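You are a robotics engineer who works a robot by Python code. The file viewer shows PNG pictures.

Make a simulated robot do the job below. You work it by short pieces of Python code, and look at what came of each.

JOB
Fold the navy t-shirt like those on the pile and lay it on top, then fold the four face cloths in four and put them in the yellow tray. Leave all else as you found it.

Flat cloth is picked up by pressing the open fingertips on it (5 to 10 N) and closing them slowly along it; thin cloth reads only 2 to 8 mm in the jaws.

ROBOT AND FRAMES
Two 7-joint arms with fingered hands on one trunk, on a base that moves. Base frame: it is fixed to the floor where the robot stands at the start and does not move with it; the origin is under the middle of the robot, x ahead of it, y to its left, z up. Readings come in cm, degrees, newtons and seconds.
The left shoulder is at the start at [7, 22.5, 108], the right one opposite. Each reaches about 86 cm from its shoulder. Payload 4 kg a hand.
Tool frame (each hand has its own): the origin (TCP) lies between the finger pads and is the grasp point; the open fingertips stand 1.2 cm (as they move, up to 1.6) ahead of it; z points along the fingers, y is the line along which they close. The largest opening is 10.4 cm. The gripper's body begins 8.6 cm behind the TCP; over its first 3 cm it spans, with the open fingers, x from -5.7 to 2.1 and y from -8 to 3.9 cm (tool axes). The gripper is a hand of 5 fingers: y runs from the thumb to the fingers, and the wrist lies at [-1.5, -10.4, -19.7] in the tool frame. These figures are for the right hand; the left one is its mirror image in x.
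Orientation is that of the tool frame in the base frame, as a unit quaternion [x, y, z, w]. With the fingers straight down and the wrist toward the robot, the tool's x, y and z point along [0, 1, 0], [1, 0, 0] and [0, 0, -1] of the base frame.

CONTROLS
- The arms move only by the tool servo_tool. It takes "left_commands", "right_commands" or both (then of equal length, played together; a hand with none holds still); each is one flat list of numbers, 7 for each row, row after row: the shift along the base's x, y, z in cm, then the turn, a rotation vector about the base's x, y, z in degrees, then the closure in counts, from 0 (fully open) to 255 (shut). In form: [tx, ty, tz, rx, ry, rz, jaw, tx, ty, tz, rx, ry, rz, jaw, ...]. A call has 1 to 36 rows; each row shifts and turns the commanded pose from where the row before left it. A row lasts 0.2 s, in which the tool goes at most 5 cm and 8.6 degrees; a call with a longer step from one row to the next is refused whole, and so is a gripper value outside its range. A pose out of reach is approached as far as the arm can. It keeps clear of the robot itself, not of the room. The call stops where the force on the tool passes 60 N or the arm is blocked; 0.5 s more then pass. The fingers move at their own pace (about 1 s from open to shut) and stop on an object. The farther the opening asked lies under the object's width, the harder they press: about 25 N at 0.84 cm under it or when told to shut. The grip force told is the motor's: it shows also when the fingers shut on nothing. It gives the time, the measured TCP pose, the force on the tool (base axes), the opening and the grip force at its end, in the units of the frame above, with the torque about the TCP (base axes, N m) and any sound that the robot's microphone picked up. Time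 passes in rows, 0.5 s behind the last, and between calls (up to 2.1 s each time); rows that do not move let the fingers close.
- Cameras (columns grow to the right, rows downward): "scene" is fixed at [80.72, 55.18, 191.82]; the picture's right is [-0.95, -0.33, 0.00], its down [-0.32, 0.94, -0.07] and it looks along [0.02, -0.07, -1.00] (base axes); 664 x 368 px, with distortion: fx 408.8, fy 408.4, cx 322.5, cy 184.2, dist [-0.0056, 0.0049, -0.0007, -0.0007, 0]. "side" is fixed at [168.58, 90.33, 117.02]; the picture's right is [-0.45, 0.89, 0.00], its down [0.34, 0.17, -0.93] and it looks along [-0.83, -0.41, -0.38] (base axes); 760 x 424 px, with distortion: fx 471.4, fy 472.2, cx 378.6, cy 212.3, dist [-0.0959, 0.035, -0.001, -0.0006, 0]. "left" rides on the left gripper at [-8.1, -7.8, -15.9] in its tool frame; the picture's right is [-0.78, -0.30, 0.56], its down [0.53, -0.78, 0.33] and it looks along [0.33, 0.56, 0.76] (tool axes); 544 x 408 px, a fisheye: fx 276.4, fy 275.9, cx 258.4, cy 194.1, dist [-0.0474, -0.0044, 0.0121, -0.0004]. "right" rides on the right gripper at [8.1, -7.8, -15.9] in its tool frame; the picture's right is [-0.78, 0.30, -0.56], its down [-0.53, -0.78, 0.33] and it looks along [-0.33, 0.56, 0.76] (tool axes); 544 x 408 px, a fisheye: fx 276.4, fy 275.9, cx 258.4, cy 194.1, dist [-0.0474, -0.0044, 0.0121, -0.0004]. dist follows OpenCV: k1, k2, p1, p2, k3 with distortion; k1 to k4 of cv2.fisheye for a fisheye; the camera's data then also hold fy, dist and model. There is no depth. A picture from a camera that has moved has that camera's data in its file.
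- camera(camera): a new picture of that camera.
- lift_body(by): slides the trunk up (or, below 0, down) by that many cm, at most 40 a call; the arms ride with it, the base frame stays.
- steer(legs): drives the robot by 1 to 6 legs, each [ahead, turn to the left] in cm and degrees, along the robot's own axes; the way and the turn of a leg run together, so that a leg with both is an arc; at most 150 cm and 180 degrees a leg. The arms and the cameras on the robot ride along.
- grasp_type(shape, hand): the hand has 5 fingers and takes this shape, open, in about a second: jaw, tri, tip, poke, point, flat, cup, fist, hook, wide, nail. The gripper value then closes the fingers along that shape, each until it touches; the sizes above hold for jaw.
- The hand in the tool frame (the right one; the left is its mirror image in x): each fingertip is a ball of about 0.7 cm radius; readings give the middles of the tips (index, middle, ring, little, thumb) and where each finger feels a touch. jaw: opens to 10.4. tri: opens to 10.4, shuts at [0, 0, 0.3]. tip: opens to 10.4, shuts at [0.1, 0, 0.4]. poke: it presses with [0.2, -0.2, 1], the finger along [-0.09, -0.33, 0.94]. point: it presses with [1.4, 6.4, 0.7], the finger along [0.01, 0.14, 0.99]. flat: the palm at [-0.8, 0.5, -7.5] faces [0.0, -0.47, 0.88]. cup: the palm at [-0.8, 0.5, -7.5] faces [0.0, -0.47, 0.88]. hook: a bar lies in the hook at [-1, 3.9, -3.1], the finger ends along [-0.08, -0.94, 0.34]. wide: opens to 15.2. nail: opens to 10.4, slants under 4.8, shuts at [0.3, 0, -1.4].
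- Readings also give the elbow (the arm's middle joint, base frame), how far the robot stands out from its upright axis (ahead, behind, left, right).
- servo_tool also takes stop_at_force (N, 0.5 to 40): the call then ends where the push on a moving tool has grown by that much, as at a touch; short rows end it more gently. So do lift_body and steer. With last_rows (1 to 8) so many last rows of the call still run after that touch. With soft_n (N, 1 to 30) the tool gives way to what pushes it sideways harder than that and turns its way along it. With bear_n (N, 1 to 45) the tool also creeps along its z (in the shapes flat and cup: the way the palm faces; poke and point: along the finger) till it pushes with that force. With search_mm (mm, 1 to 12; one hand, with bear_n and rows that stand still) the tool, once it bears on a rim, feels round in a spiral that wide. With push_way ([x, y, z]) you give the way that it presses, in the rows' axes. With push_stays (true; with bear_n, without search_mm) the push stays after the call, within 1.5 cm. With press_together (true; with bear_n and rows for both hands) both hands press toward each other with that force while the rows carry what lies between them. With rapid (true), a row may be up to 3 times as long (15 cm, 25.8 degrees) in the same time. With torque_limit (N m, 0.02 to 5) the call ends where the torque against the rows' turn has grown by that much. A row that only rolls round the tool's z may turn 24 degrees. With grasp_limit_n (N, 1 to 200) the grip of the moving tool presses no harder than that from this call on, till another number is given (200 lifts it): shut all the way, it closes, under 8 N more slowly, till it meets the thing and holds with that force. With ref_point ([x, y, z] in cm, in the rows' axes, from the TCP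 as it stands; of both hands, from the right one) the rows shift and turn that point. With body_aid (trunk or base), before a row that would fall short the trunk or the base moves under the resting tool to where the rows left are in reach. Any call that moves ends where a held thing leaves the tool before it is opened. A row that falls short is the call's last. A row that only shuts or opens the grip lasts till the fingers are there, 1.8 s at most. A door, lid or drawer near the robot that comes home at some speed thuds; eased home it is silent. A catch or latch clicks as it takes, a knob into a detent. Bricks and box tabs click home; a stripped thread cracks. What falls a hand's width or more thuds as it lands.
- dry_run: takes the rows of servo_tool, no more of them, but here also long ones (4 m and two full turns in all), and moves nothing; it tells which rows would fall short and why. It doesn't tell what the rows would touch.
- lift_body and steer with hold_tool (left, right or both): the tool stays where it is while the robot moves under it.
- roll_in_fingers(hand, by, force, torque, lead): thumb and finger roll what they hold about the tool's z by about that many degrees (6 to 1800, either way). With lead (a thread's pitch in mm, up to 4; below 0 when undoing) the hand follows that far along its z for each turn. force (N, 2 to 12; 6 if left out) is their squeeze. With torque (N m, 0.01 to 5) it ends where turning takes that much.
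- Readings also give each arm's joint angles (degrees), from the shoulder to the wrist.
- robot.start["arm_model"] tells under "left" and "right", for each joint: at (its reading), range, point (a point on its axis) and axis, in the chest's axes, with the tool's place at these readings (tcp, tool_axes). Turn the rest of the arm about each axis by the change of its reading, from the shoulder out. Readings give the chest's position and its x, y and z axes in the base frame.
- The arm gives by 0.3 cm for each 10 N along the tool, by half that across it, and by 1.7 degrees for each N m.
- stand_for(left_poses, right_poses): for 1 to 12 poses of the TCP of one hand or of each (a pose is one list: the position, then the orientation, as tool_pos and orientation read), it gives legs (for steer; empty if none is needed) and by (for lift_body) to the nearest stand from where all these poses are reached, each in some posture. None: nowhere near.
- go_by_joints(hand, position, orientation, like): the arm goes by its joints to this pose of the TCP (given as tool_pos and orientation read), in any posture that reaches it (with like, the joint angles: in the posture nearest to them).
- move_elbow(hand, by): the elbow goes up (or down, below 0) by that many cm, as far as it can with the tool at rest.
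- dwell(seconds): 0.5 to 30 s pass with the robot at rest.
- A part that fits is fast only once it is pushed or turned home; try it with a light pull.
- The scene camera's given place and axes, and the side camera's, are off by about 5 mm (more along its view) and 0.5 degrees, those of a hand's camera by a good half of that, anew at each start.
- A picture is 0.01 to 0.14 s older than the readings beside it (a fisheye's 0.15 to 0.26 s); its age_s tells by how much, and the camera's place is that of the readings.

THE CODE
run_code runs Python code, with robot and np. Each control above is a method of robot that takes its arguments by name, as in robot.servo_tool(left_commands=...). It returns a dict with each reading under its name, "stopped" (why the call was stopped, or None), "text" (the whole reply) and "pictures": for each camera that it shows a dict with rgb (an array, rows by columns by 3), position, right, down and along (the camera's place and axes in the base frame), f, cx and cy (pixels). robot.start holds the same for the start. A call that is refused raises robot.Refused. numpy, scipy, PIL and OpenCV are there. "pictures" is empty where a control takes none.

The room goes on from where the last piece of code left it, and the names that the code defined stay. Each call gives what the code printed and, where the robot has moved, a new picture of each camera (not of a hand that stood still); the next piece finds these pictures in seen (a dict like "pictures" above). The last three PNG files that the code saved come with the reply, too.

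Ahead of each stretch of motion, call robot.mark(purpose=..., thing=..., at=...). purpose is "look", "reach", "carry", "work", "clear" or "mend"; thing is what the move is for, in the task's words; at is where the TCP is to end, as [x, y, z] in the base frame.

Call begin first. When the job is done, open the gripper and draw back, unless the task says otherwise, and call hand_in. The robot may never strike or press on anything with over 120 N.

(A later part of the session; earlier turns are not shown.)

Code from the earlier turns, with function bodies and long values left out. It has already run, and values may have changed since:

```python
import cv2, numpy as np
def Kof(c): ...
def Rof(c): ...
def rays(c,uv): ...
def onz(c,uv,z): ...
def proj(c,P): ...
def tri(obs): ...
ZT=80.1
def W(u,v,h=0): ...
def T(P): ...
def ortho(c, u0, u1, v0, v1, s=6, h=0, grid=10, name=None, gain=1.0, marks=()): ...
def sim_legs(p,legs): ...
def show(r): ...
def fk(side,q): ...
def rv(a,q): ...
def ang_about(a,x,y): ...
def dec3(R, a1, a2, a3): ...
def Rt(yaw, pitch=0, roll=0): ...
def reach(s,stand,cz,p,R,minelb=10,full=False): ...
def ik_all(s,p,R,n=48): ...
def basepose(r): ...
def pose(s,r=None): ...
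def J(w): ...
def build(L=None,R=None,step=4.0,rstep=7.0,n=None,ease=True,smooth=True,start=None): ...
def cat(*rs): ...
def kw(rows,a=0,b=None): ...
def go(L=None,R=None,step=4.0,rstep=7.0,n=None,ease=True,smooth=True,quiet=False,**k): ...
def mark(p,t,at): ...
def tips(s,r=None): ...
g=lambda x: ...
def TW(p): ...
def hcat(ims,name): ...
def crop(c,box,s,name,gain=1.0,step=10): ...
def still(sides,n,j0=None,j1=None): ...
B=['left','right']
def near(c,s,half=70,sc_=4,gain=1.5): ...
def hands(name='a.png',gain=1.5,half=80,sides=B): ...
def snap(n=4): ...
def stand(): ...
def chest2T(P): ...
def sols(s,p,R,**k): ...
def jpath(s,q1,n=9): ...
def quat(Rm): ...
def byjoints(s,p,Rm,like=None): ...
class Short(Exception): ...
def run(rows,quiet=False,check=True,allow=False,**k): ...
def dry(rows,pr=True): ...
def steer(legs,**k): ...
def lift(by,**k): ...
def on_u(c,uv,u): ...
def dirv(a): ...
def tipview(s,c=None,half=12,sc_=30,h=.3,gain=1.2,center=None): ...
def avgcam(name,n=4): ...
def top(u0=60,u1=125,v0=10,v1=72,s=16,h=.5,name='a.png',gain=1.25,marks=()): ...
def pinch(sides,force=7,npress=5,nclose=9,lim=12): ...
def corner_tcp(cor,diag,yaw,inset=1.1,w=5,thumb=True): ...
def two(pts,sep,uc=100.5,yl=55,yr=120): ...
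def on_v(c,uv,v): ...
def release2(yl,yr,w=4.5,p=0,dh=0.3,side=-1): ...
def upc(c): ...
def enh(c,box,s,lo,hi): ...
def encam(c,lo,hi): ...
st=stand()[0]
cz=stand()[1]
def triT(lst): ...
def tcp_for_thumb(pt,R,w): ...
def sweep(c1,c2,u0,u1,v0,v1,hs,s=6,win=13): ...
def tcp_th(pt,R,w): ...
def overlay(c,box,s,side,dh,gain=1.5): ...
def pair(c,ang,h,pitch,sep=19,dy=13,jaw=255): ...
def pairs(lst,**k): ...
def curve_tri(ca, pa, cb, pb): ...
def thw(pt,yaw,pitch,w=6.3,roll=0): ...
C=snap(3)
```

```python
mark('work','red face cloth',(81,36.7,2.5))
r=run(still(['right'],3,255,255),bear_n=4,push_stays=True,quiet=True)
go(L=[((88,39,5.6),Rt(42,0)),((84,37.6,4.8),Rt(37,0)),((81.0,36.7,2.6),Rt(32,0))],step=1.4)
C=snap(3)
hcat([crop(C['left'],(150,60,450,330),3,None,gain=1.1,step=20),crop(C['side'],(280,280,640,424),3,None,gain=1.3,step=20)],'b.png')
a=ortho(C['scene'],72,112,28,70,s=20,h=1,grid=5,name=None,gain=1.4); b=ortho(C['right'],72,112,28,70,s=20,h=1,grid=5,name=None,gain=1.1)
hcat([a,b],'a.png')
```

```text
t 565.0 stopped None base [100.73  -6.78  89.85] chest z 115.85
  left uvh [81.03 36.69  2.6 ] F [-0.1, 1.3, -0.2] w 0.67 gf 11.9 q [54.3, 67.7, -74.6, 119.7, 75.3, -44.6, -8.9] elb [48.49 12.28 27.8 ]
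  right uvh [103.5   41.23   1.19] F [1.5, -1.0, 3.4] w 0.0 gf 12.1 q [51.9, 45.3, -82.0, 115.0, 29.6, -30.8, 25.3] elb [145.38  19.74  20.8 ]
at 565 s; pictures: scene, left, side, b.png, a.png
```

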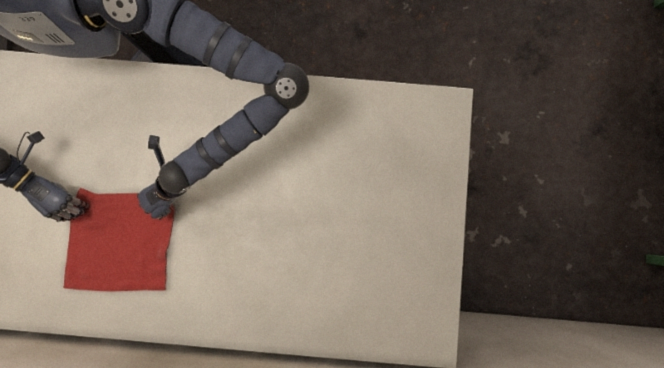

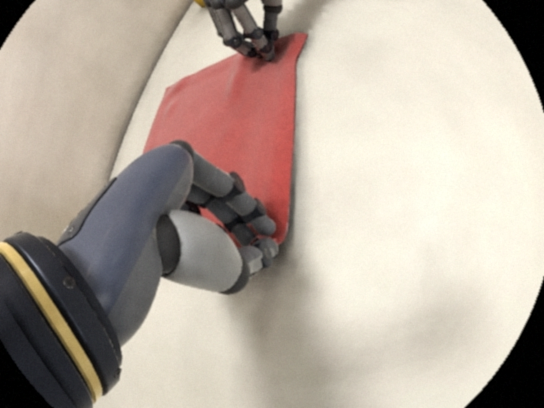

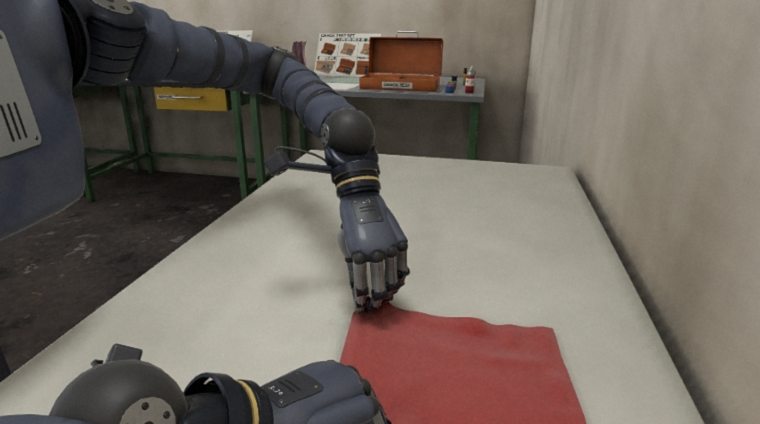

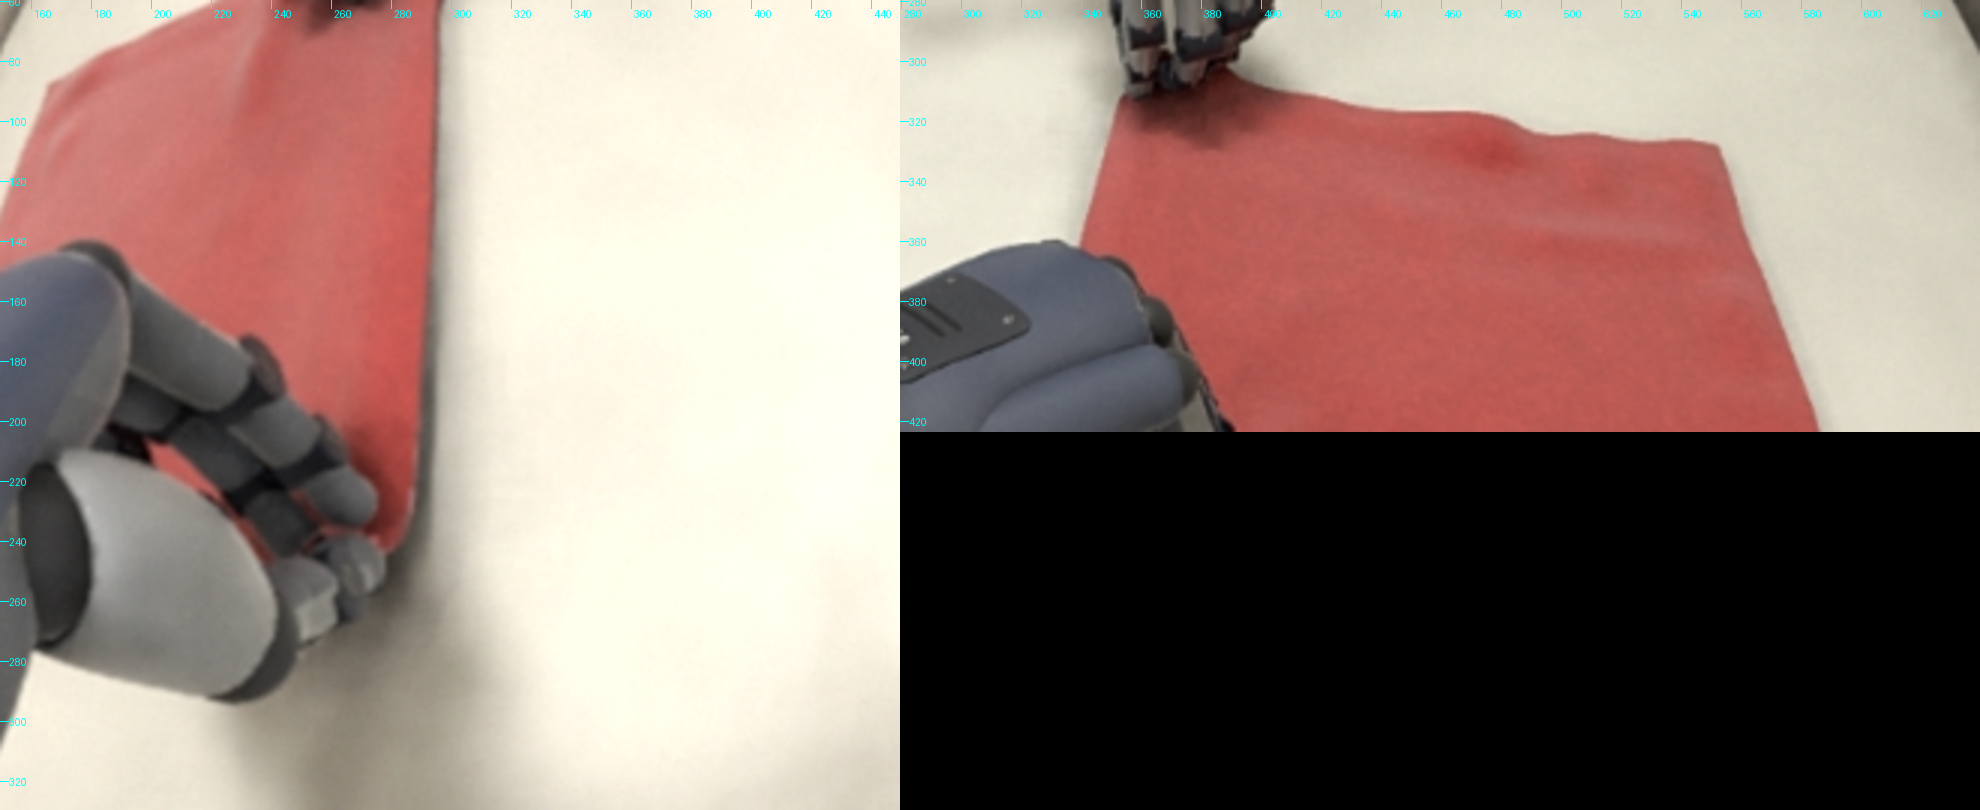

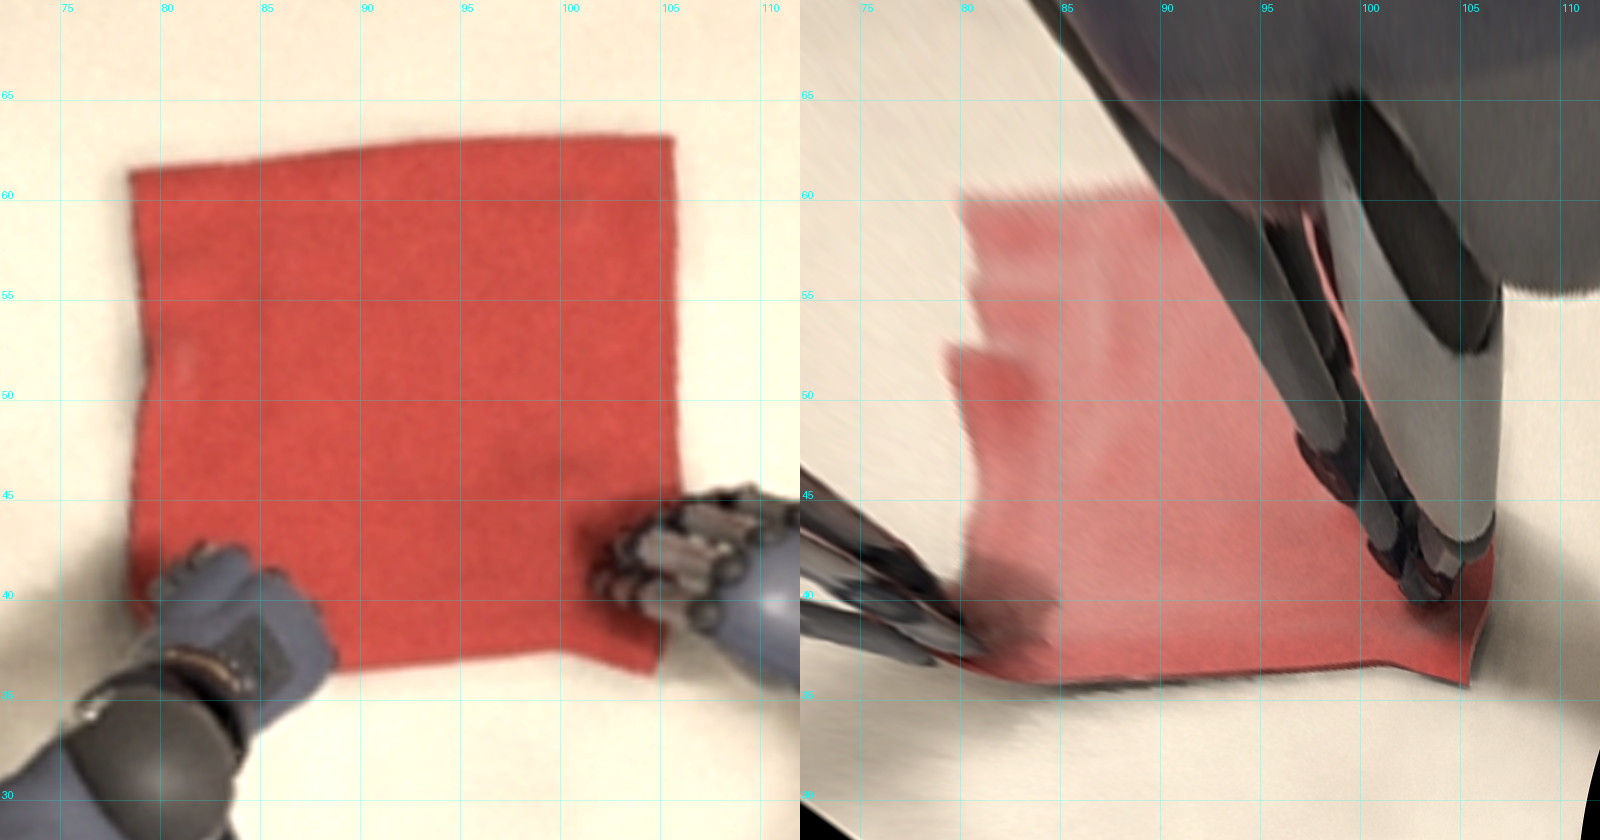

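```python
mark('clear','red face cloth',(79.6,35.8,2.4))
go(L=[((80.7,36.2,2.2),Rt(32,0),255),((79.3,35.2,2.15),Rt(32,0),J(3.6))],R=[((103.5,41.23,1.5),Rt(150,19,-8),255),((103.5,41.3,2.6),Rt(148,16,-7),255)],n=6,ease=False,quiet=True)
C=snap(3)
hcat([crop(C['left'],(180,150,380,330),4,None,gain=1.0,step=20),crop(C['right'],(130,150,330,330),4,None,gain=1.1,step=20)],'b.png')
top(72,112,28,70,s=18,name='a.png')
```

```text
at 567 s; pictures: scene, right, left, side, b.png, a.png
```

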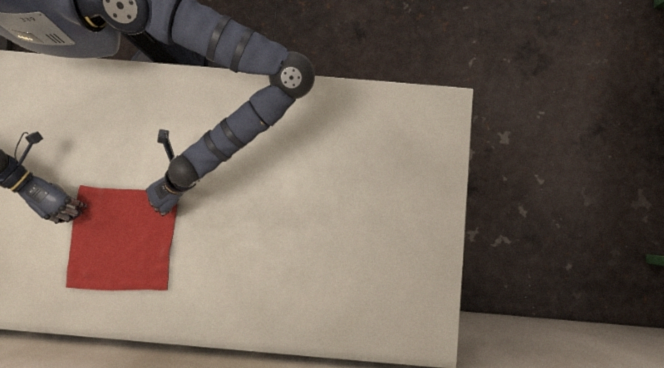

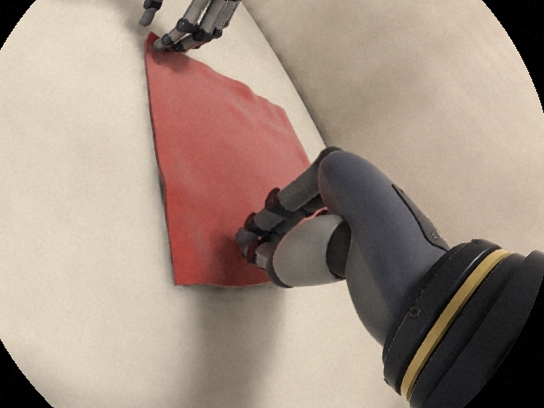

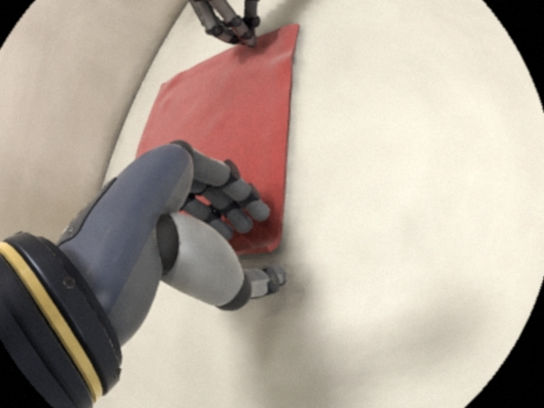

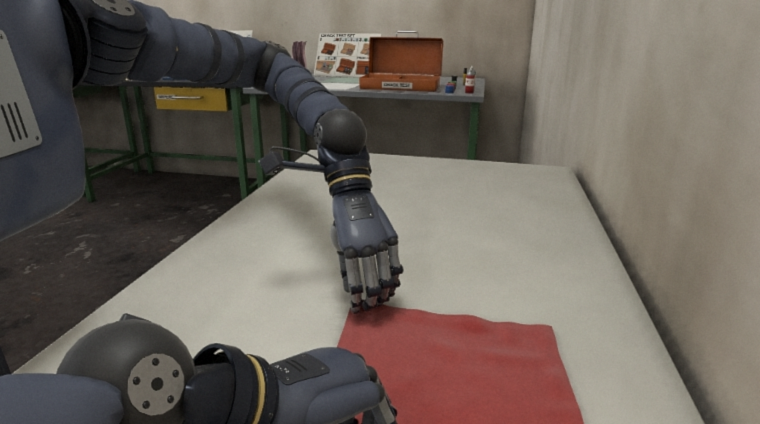

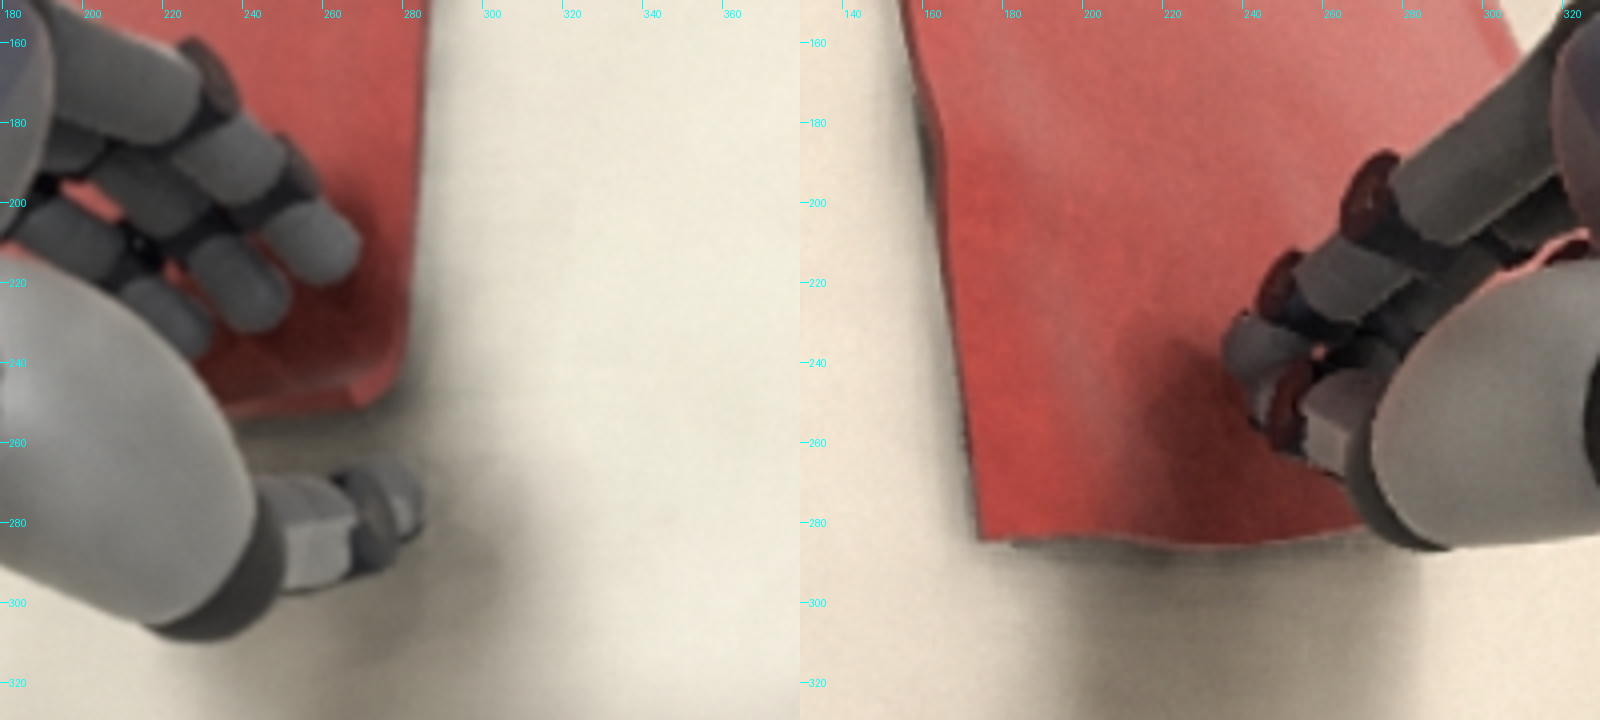

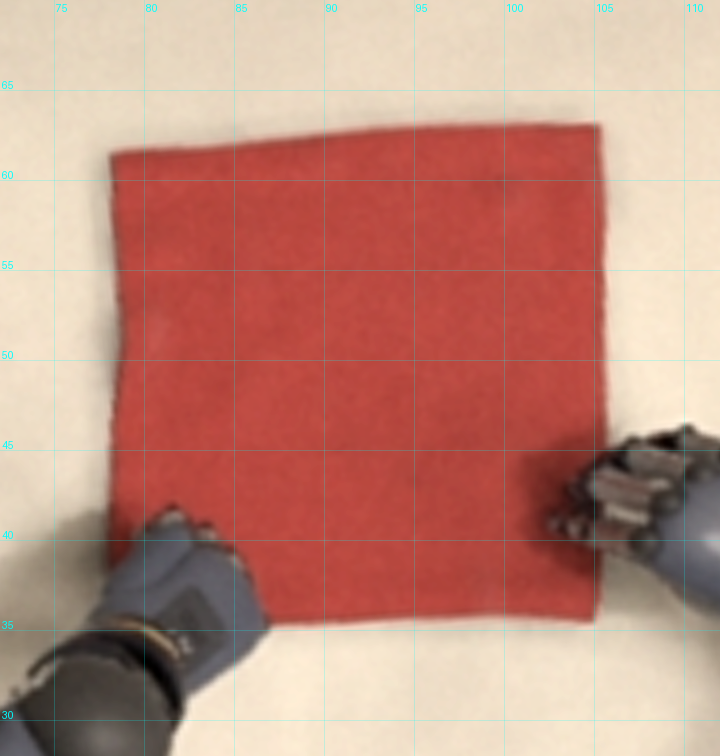

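```python
mark('work','red face cloth',(76.2,32.6,1.95))
print(reach('left',st,cz,(76.2,32.6,1.95),Rt(25,0)),reach('left',st,cz,(76.5,34,4.5),Rt(28,0)))
go(L=[((78.3,34.3,1.95),Rt(29,0),J(3.6)),((76.2,32.7,1.95),Rt(24,0),J(3.6))],step=1.2,quiet=True)
cen=(91.9,48.9); ang=2
a,b=pair(cen,ang,6,2.5,jaw=J(5))
mark('reach','red face cloth',a[0])
go(L=[((76.6,35,4.5),Rt(28,0),J(3.8)),((79.5,42.5,6.5),Rt(52,1),J(4.4)),a],R=[((103.3,42.5,4),Rt(141,14,-6),J(1)),((102.6,46,5.8),Rt(123,8,-3),J(3.5)),b],step=3)
C=snap(5)
a_=ortho(C['left'],72,112,28,70,s=18,h=.4,grid=5,name=None,gain=1.1); b_=ortho(C['right'],72,112,28,70,s=18,h=.4,grid=5,name=None,gain=1.1)
hcat([a_,b_],'a.png')
ortho(C['scene'],72,112,28,70,s=18,h=.4,grid=5,name='b.png',gain=1.25)
```

```text
22 22
t 570.6 stopped None base [100.71  -6.71  89.85] chest z 115.85
  left uvh [82.43 48.51  6.01] F [0.4, -1.1, -0.2] w 4.94 gf 0.1 q [57.8, 51.5, -69.5, 112.8, 39.7, -65.9, 52.2] elb [53.61 19.44 24.6 ]
  right uvh [101.35  49.24   6.  ] F [2.1, -2.1, 0.0] w 4.85 gf 0.0 q [60.2, 22.6, -72.0, 101.3, 31.3, -78.3, 57.4] elb [134.25  27.51  20.8 ]
at 571 s; pictures: scene, right, left, side, a.png, b.png
```

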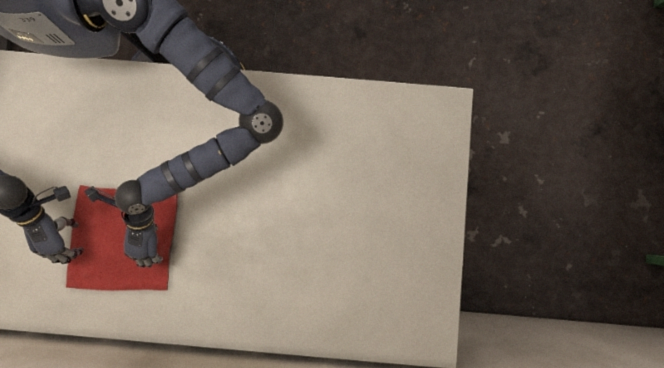

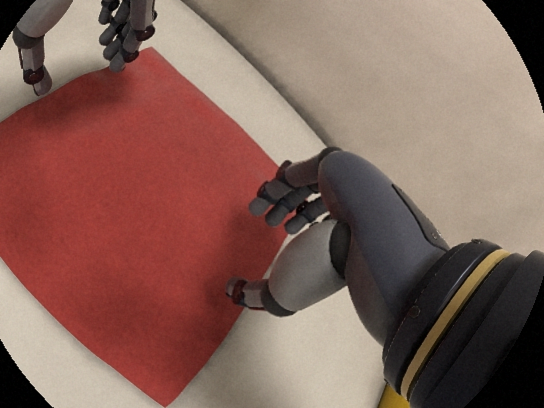

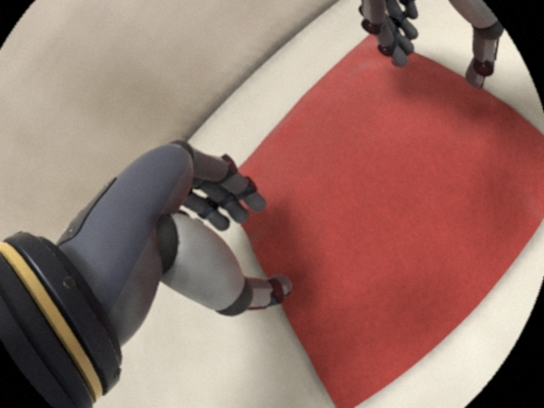

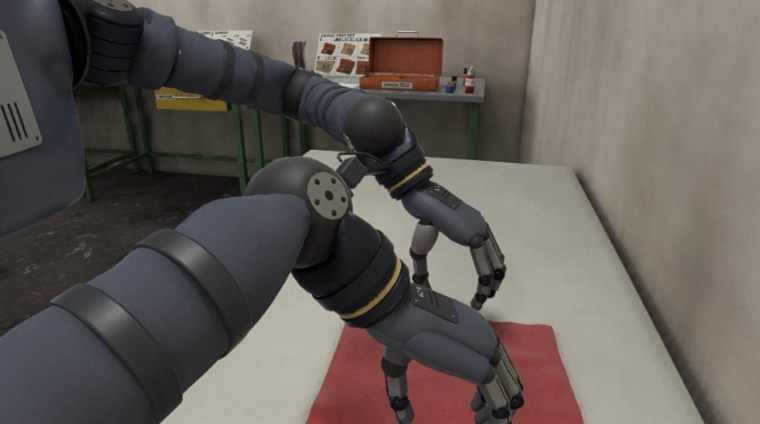

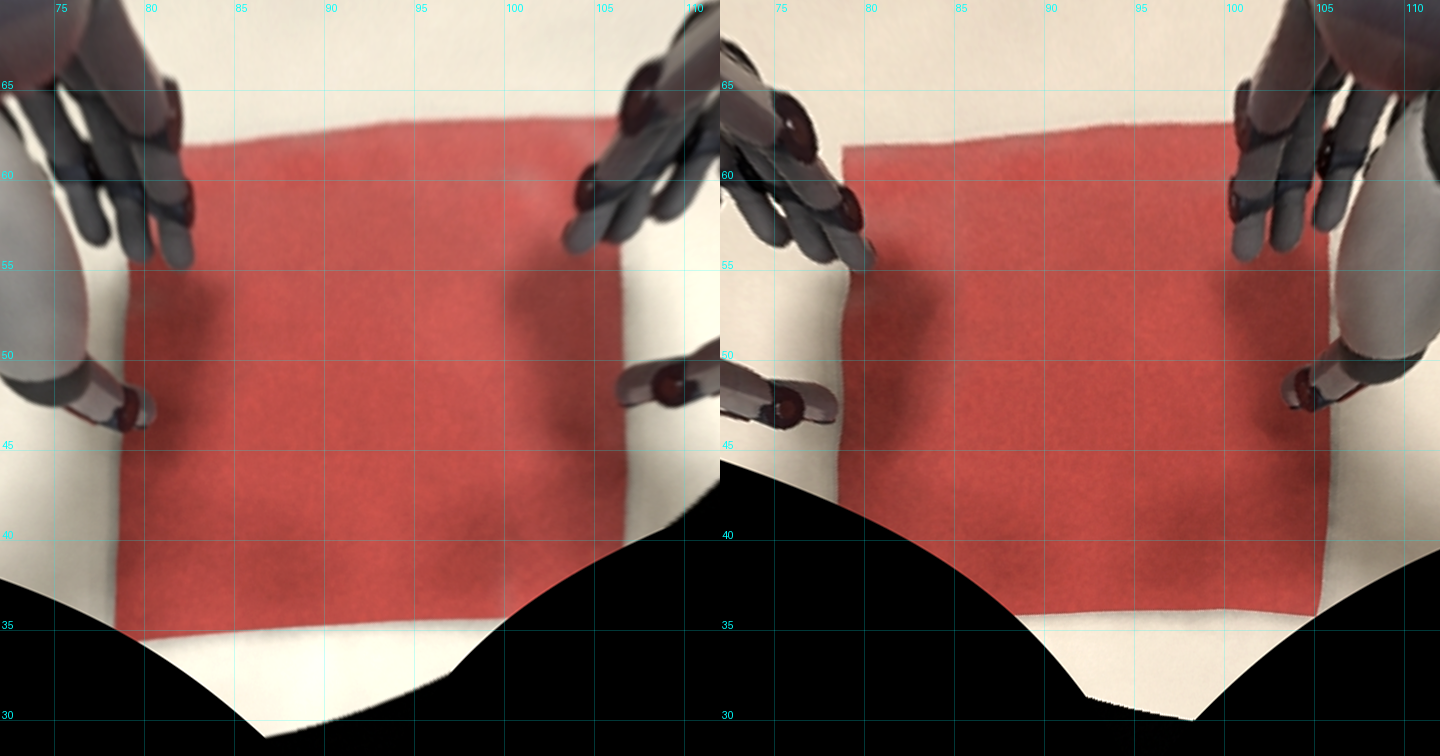

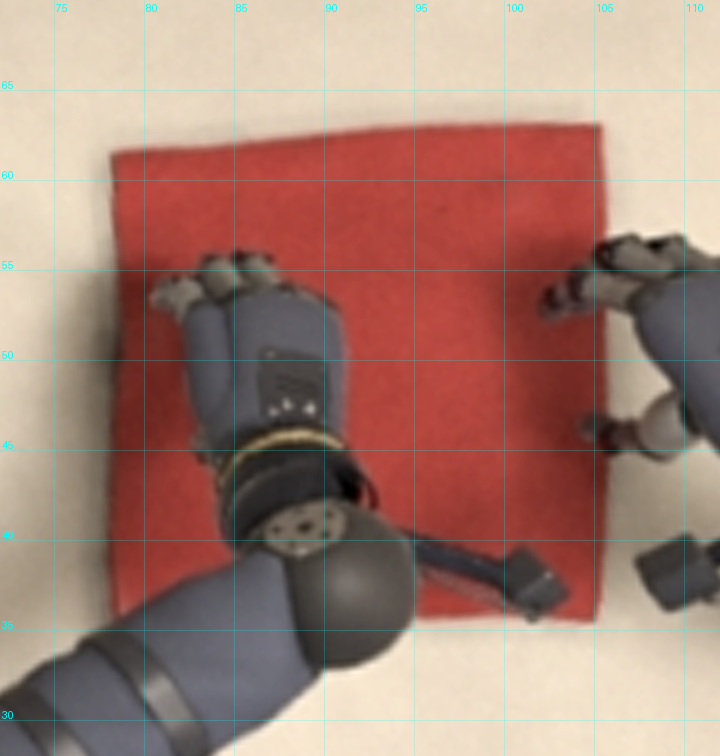

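```python
cen=(92.25,49.0); ang=3.2
mark('reach','red face cloth',pair(cen,ang,1.8,2.5)[1][0])
go(**pairs([(cen,ang,4,2.5),(cen,ang,1.8,2.5)],jaw=J(5)),step=1.6,quiet=True)
mark('work','red face cloth',pair(cen,ang,3.7,2.5)[1][0])
pinch(B,force=8,npress=5,nclose=9)
go(**pairs([(cen,ang,3.7,2.5)],sep=18.6,dy=14),n=5)
C=snap(3)
hcat([crop(C['left'],(150,0,544,408),2,None,gain=1.1,step=0),crop(C['right'],(0,0,394,408),2,None,gain=1.1,step=0)],'a.png')
```

```text
t 577.7 stopped None base [100.74  -6.9   89.85] chest z 115.93
  left uvh [82.84 48.58  1.12] F [1.6, 0.6, 9.2] w 1.27 gf 12.1 q [53.2, 49.2, -72.1, 108.9, 32.1, -61.5, 55.9] elb [54.55 19.1  22.5 ]
  right uvh [101.74  49.58   1.12] F [-0.1, 0.3, 8.3] w 1.34 gf 11.9 q [55.4, 23.2, -74.0, 97.6, 26.3, -70.6, 56.3] elb [134.61  26.08  18.7 ]
t 579.1 stopped None base [100.72  -6.73  89.85] chest z 115.92
  left uvh [82.92 48.41  3.01] F [1.0, -1.2, -3.3] w 1.13 gf 11.9 q [55.4, 49.7, -71.0, 110.2, 36.8, -64.2, 53.8] elb [54.34 19.47 23.4 ]
  right uvh [101.56  49.49   3.22] F [1.3, -1.4, -1.2] w 1.08 gf 12.0 q [57.4, 23.1, -72.5, 99.0, 29.8, -73.6, 54.8] elb [134.47  26.73  19.6 ]
at 579 s; pictures: scene, right, left, side, a.png
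```

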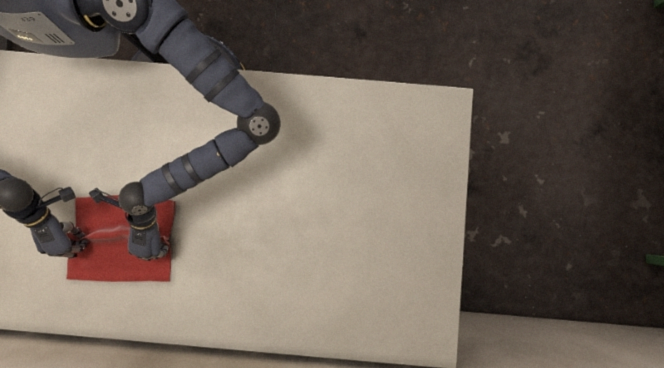

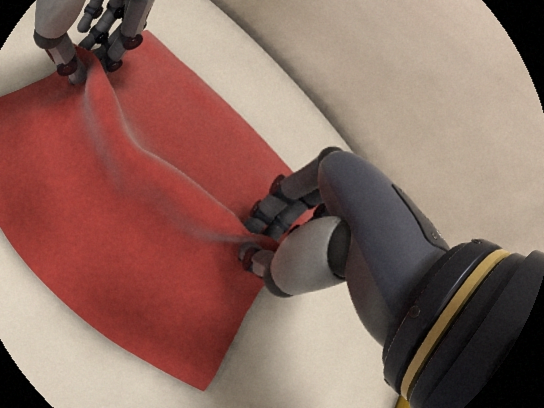

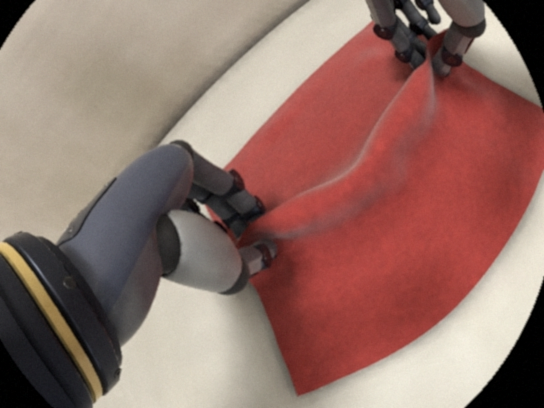

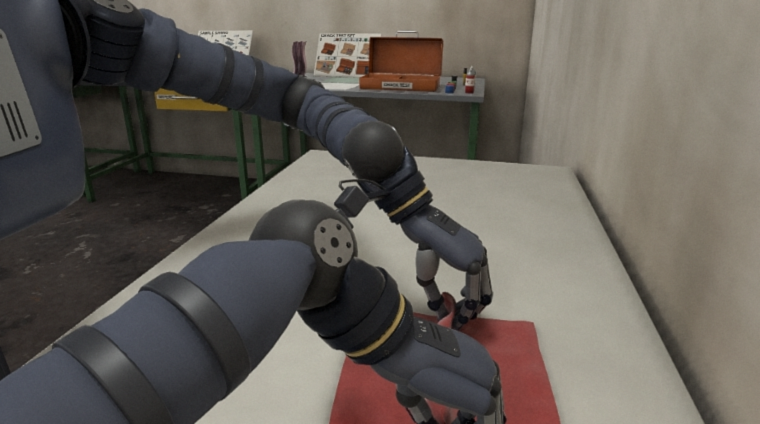

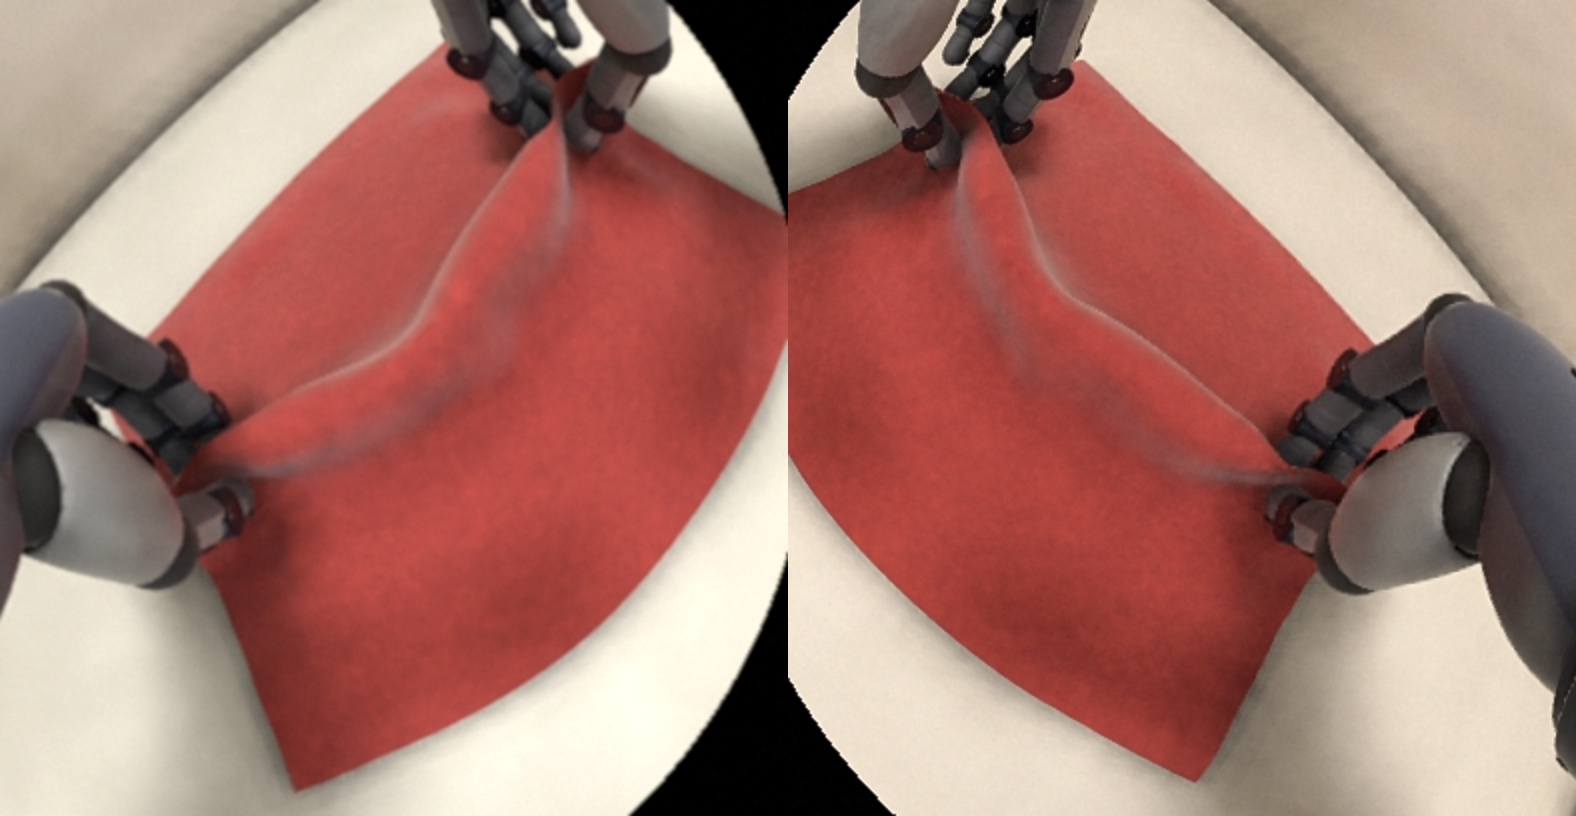

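```python
mark('work','red face cloth',pair((101.5,41),12,15,0)[1][0])
go(**pairs([((92.4,48.9),3.5,7.5,2),((94.5,47.2),5.5,13,1),((98.5,43.7),9,15.3,0.5),((101.5,41),12,15.2,0)],sep=18.75,dy=14),step=2.2)
C=snap(3)
hcat([crop(C['left'],(150,0,544,408),2,None,gain=1.1,step=0),crop(C['right'],(0,0,394,408),2,None,gain=1.1,step=0)],'a.png')
```

```text
t 582.0 stopped None base [100.72  -6.72  89.85] chest z 115.81
  left uvh [92.24 39.06 15.25] F [2.1, 0.2, -1.7] w 1.1 gf 11.8 q [68.2, 35.3, -68.7, 129.8, 43.1, -102.7, 77.4] elb [60.78 26.6  26.  ]
  right uvh [110.66  42.97  15.12] F [0.6, -2.1, -0.8] w 1.06 gf 11.9 q [63.7, 42.2, -61.0, 122.0, 52.2, -82.2, 44.0] elb [144.18  23.55  25.2 ]
at 584 s; pictures: scene, right, left, side, a.png
```

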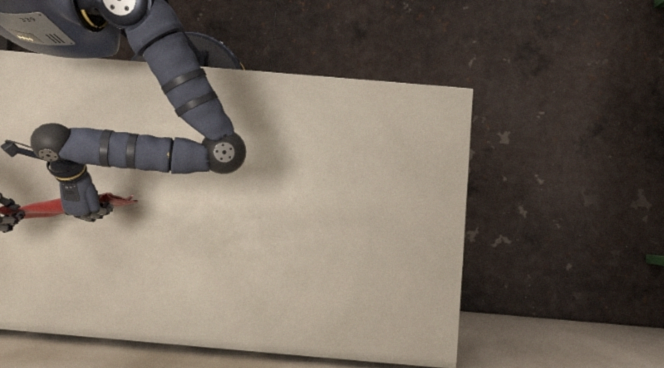

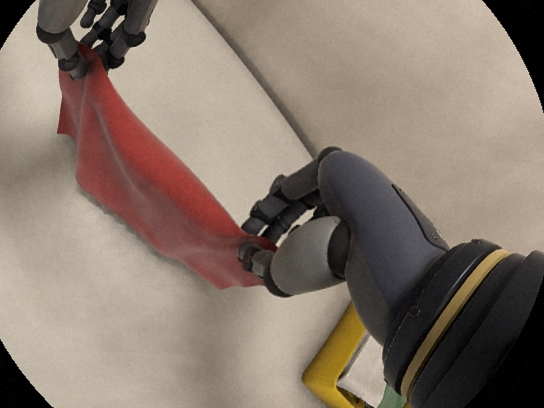

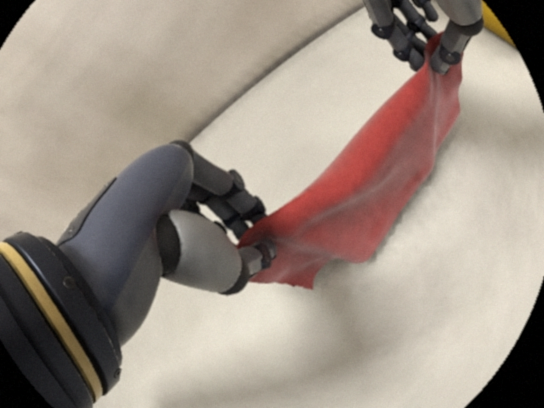

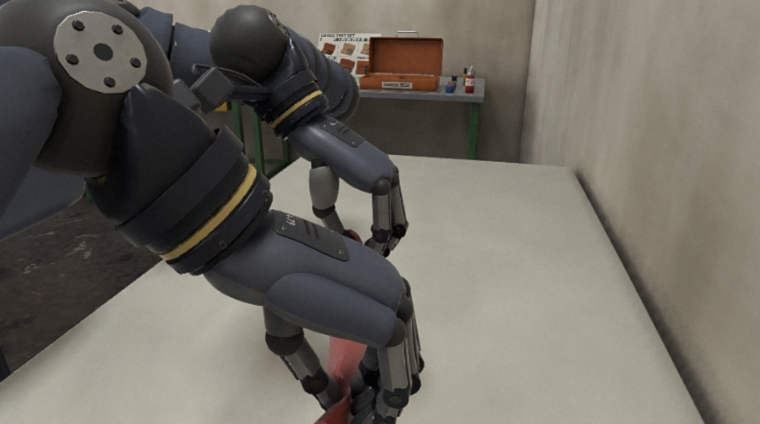

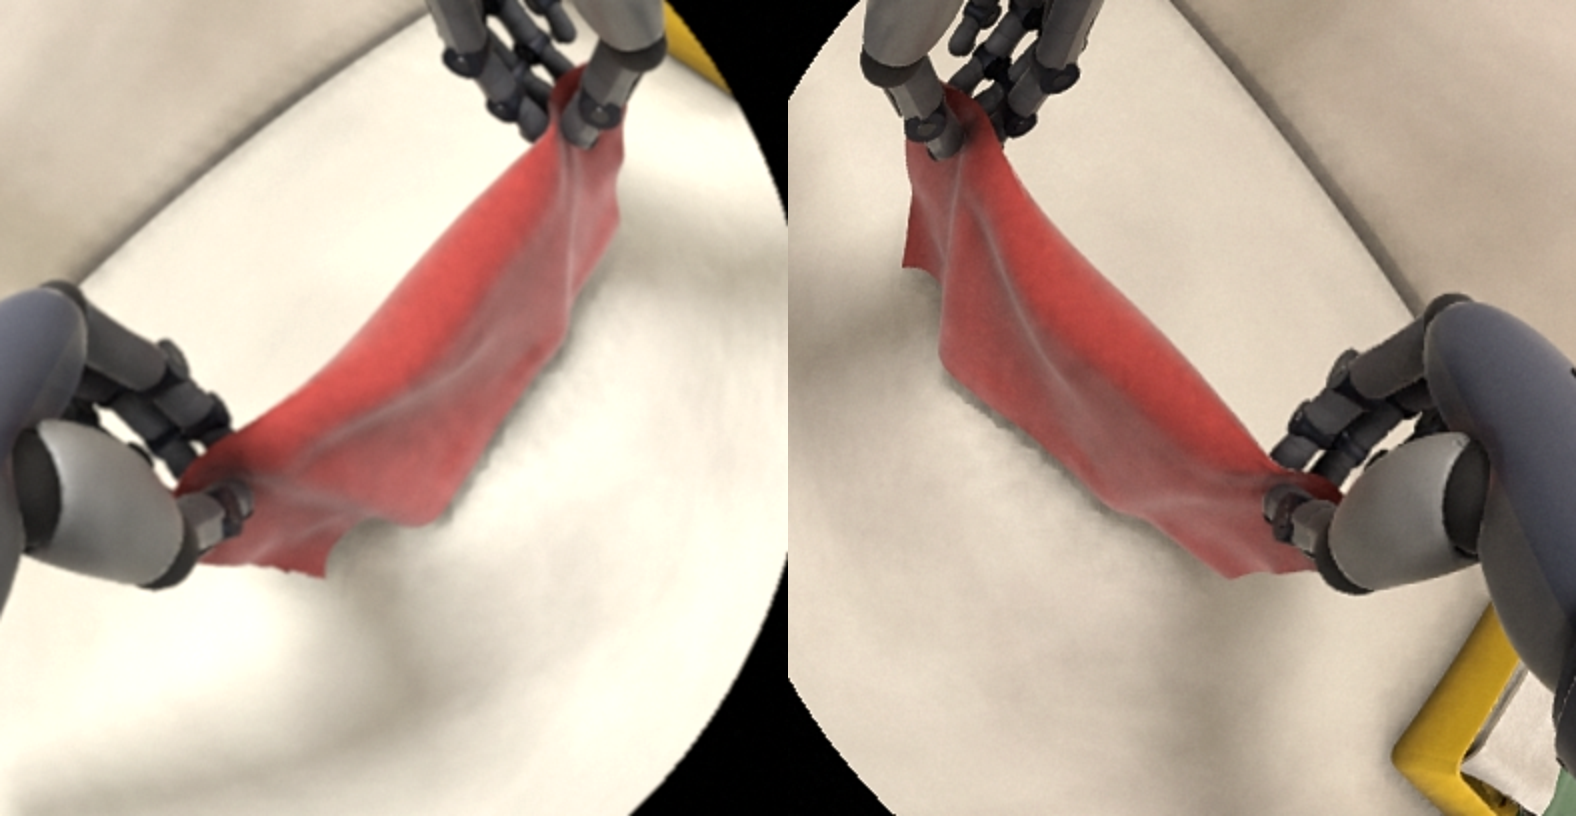

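```python
c0=np.array([101.5,41]); nn=dirv(101)
lst=[(c0+3.5*nn,11,12.8,-2),(c0+7*nn,10,10,-5),(c0+11*nn,10,6,-9),(c0+14*nn,10,2.5,-12)]
mark('work','red face cloth',pair(*lst[-1])[1][0])
go(**pairs(lst,sep=18.7,dy=14),step=1.8)
C=snap(3)
hcat([crop(C['left'],(150,0,544,408),2,None,gain=1.1,step=0),crop(C['right'],(0,0,394,408),2,None,gain=1.1,step=0)],'a.png')
```

```text
t 587.0 stopped None base [100.72  -6.72  89.85] chest z 115.95
  left uvh [89.64 53.09  2.48] F [1.2, -0.7, -0.5] w 0.79 gf 12.6 q [64.1, 29.4, -72.7, 87.0, 48.2, -76.4, 51.5] elb [63.74 27.3  23.4 ]
  right uvh [108.06  56.31   2.48] F [0.8, -1.8, 1.8] w 0.72 gf 12.2 q [64.2, 20.9, -68.3, 73.4, 53.7, -70.8, 24.3] elb [133.36  28.87  22.8 ]
at 587 s; pictures: scene, right, left, side, a.png
```

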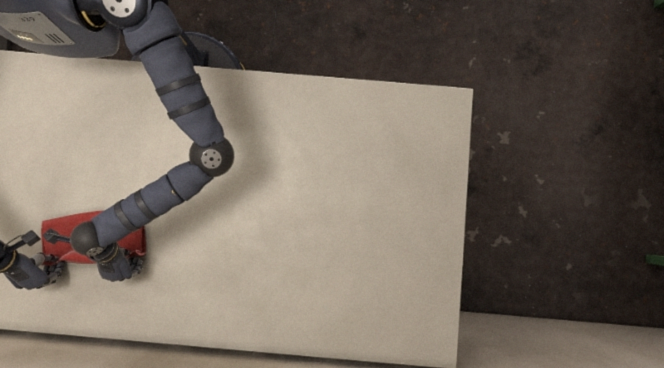

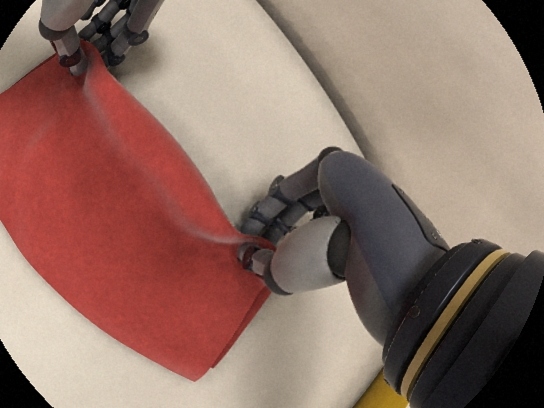

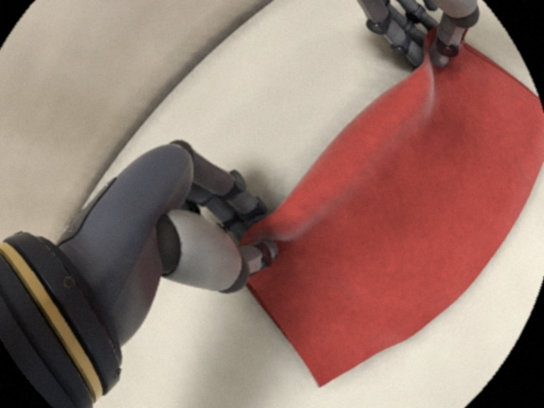

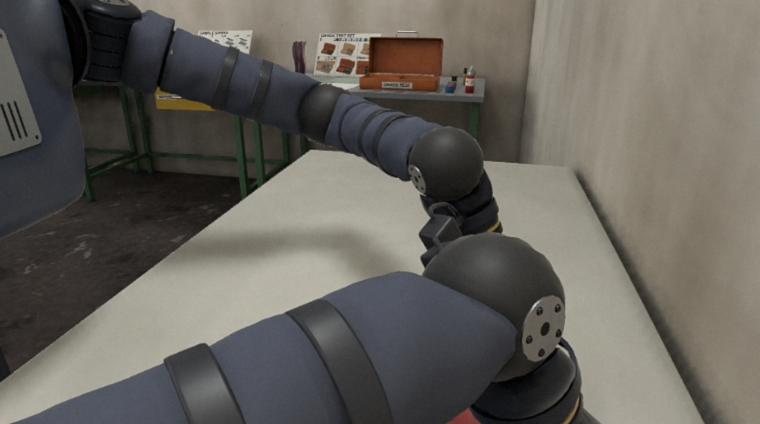

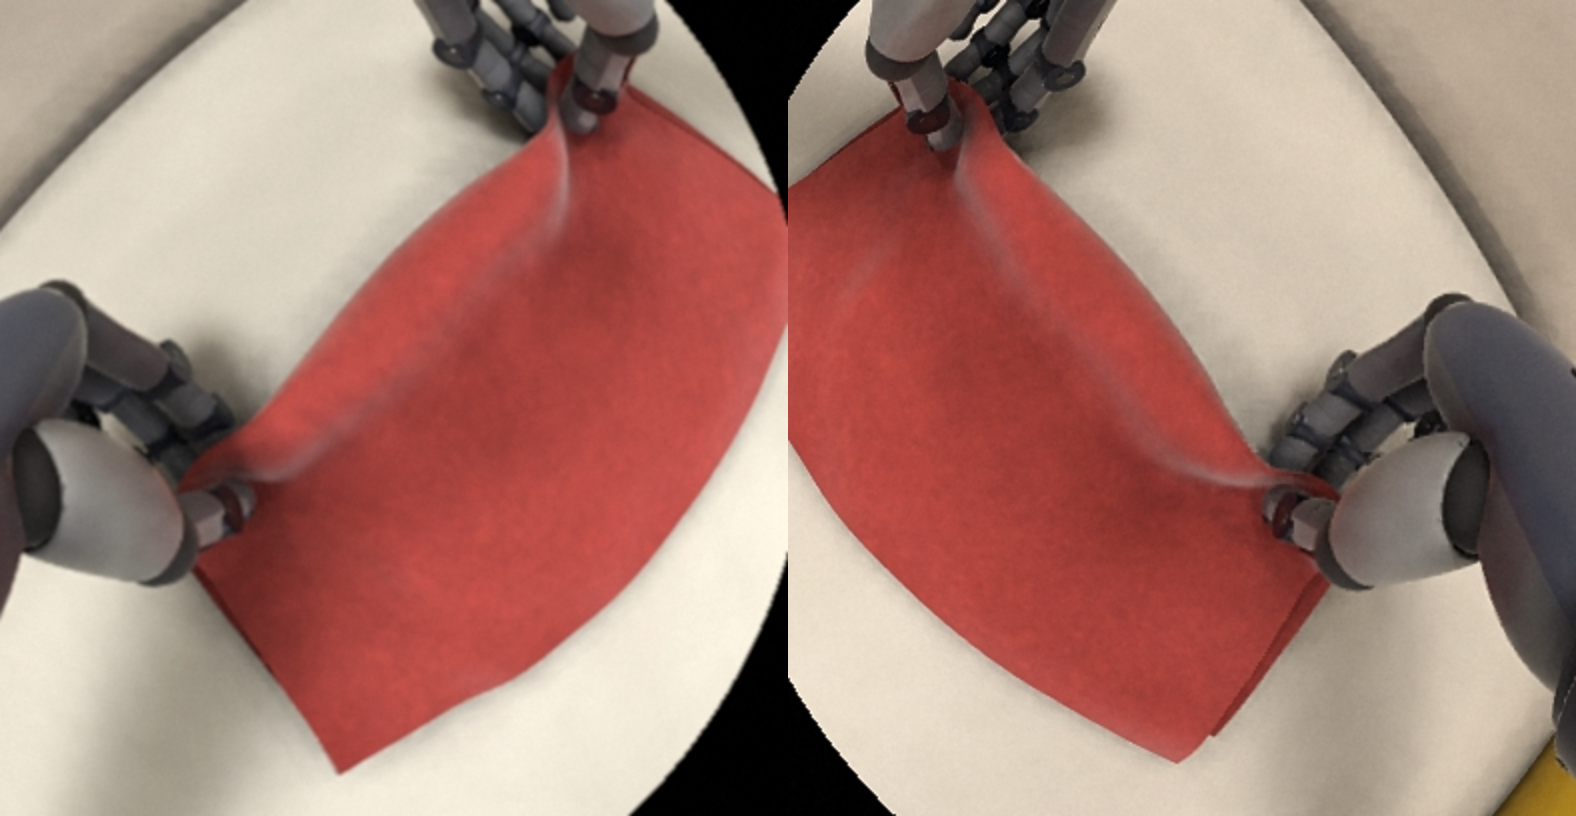

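```python
mark('clear','red face cloth',(107.5,57.6,2.8))
a,b=release2(86,114,w=4.2,p=-5,dh=.3,side=1)
C=snap(2)
hcat([crop(C['left'],(150,0,544,408),2,None,gain=1.1,step=0),crop(C['right'],(0,0,394,408),2,None,gain=1.1,step=0)],'a.png')
print(tips('left'),tips('right'))
```

```text
[[90.59 57.31  2.18]
 [88.88 57.38  2.22]
 [87.35 57.61  2.48]
 [85.77 57.96  3.74]
 [89.6  51.66  2.8 ]] [[105.8   59.9    2.1 ]
 [107.32  60.66   2.12]
 [108.95  61.34   2.58]
 [110.11  62.33   3.75]
 [108.63  54.97   2.75]]
at 588 s; pictures: scene, right, left, side, a.png
```

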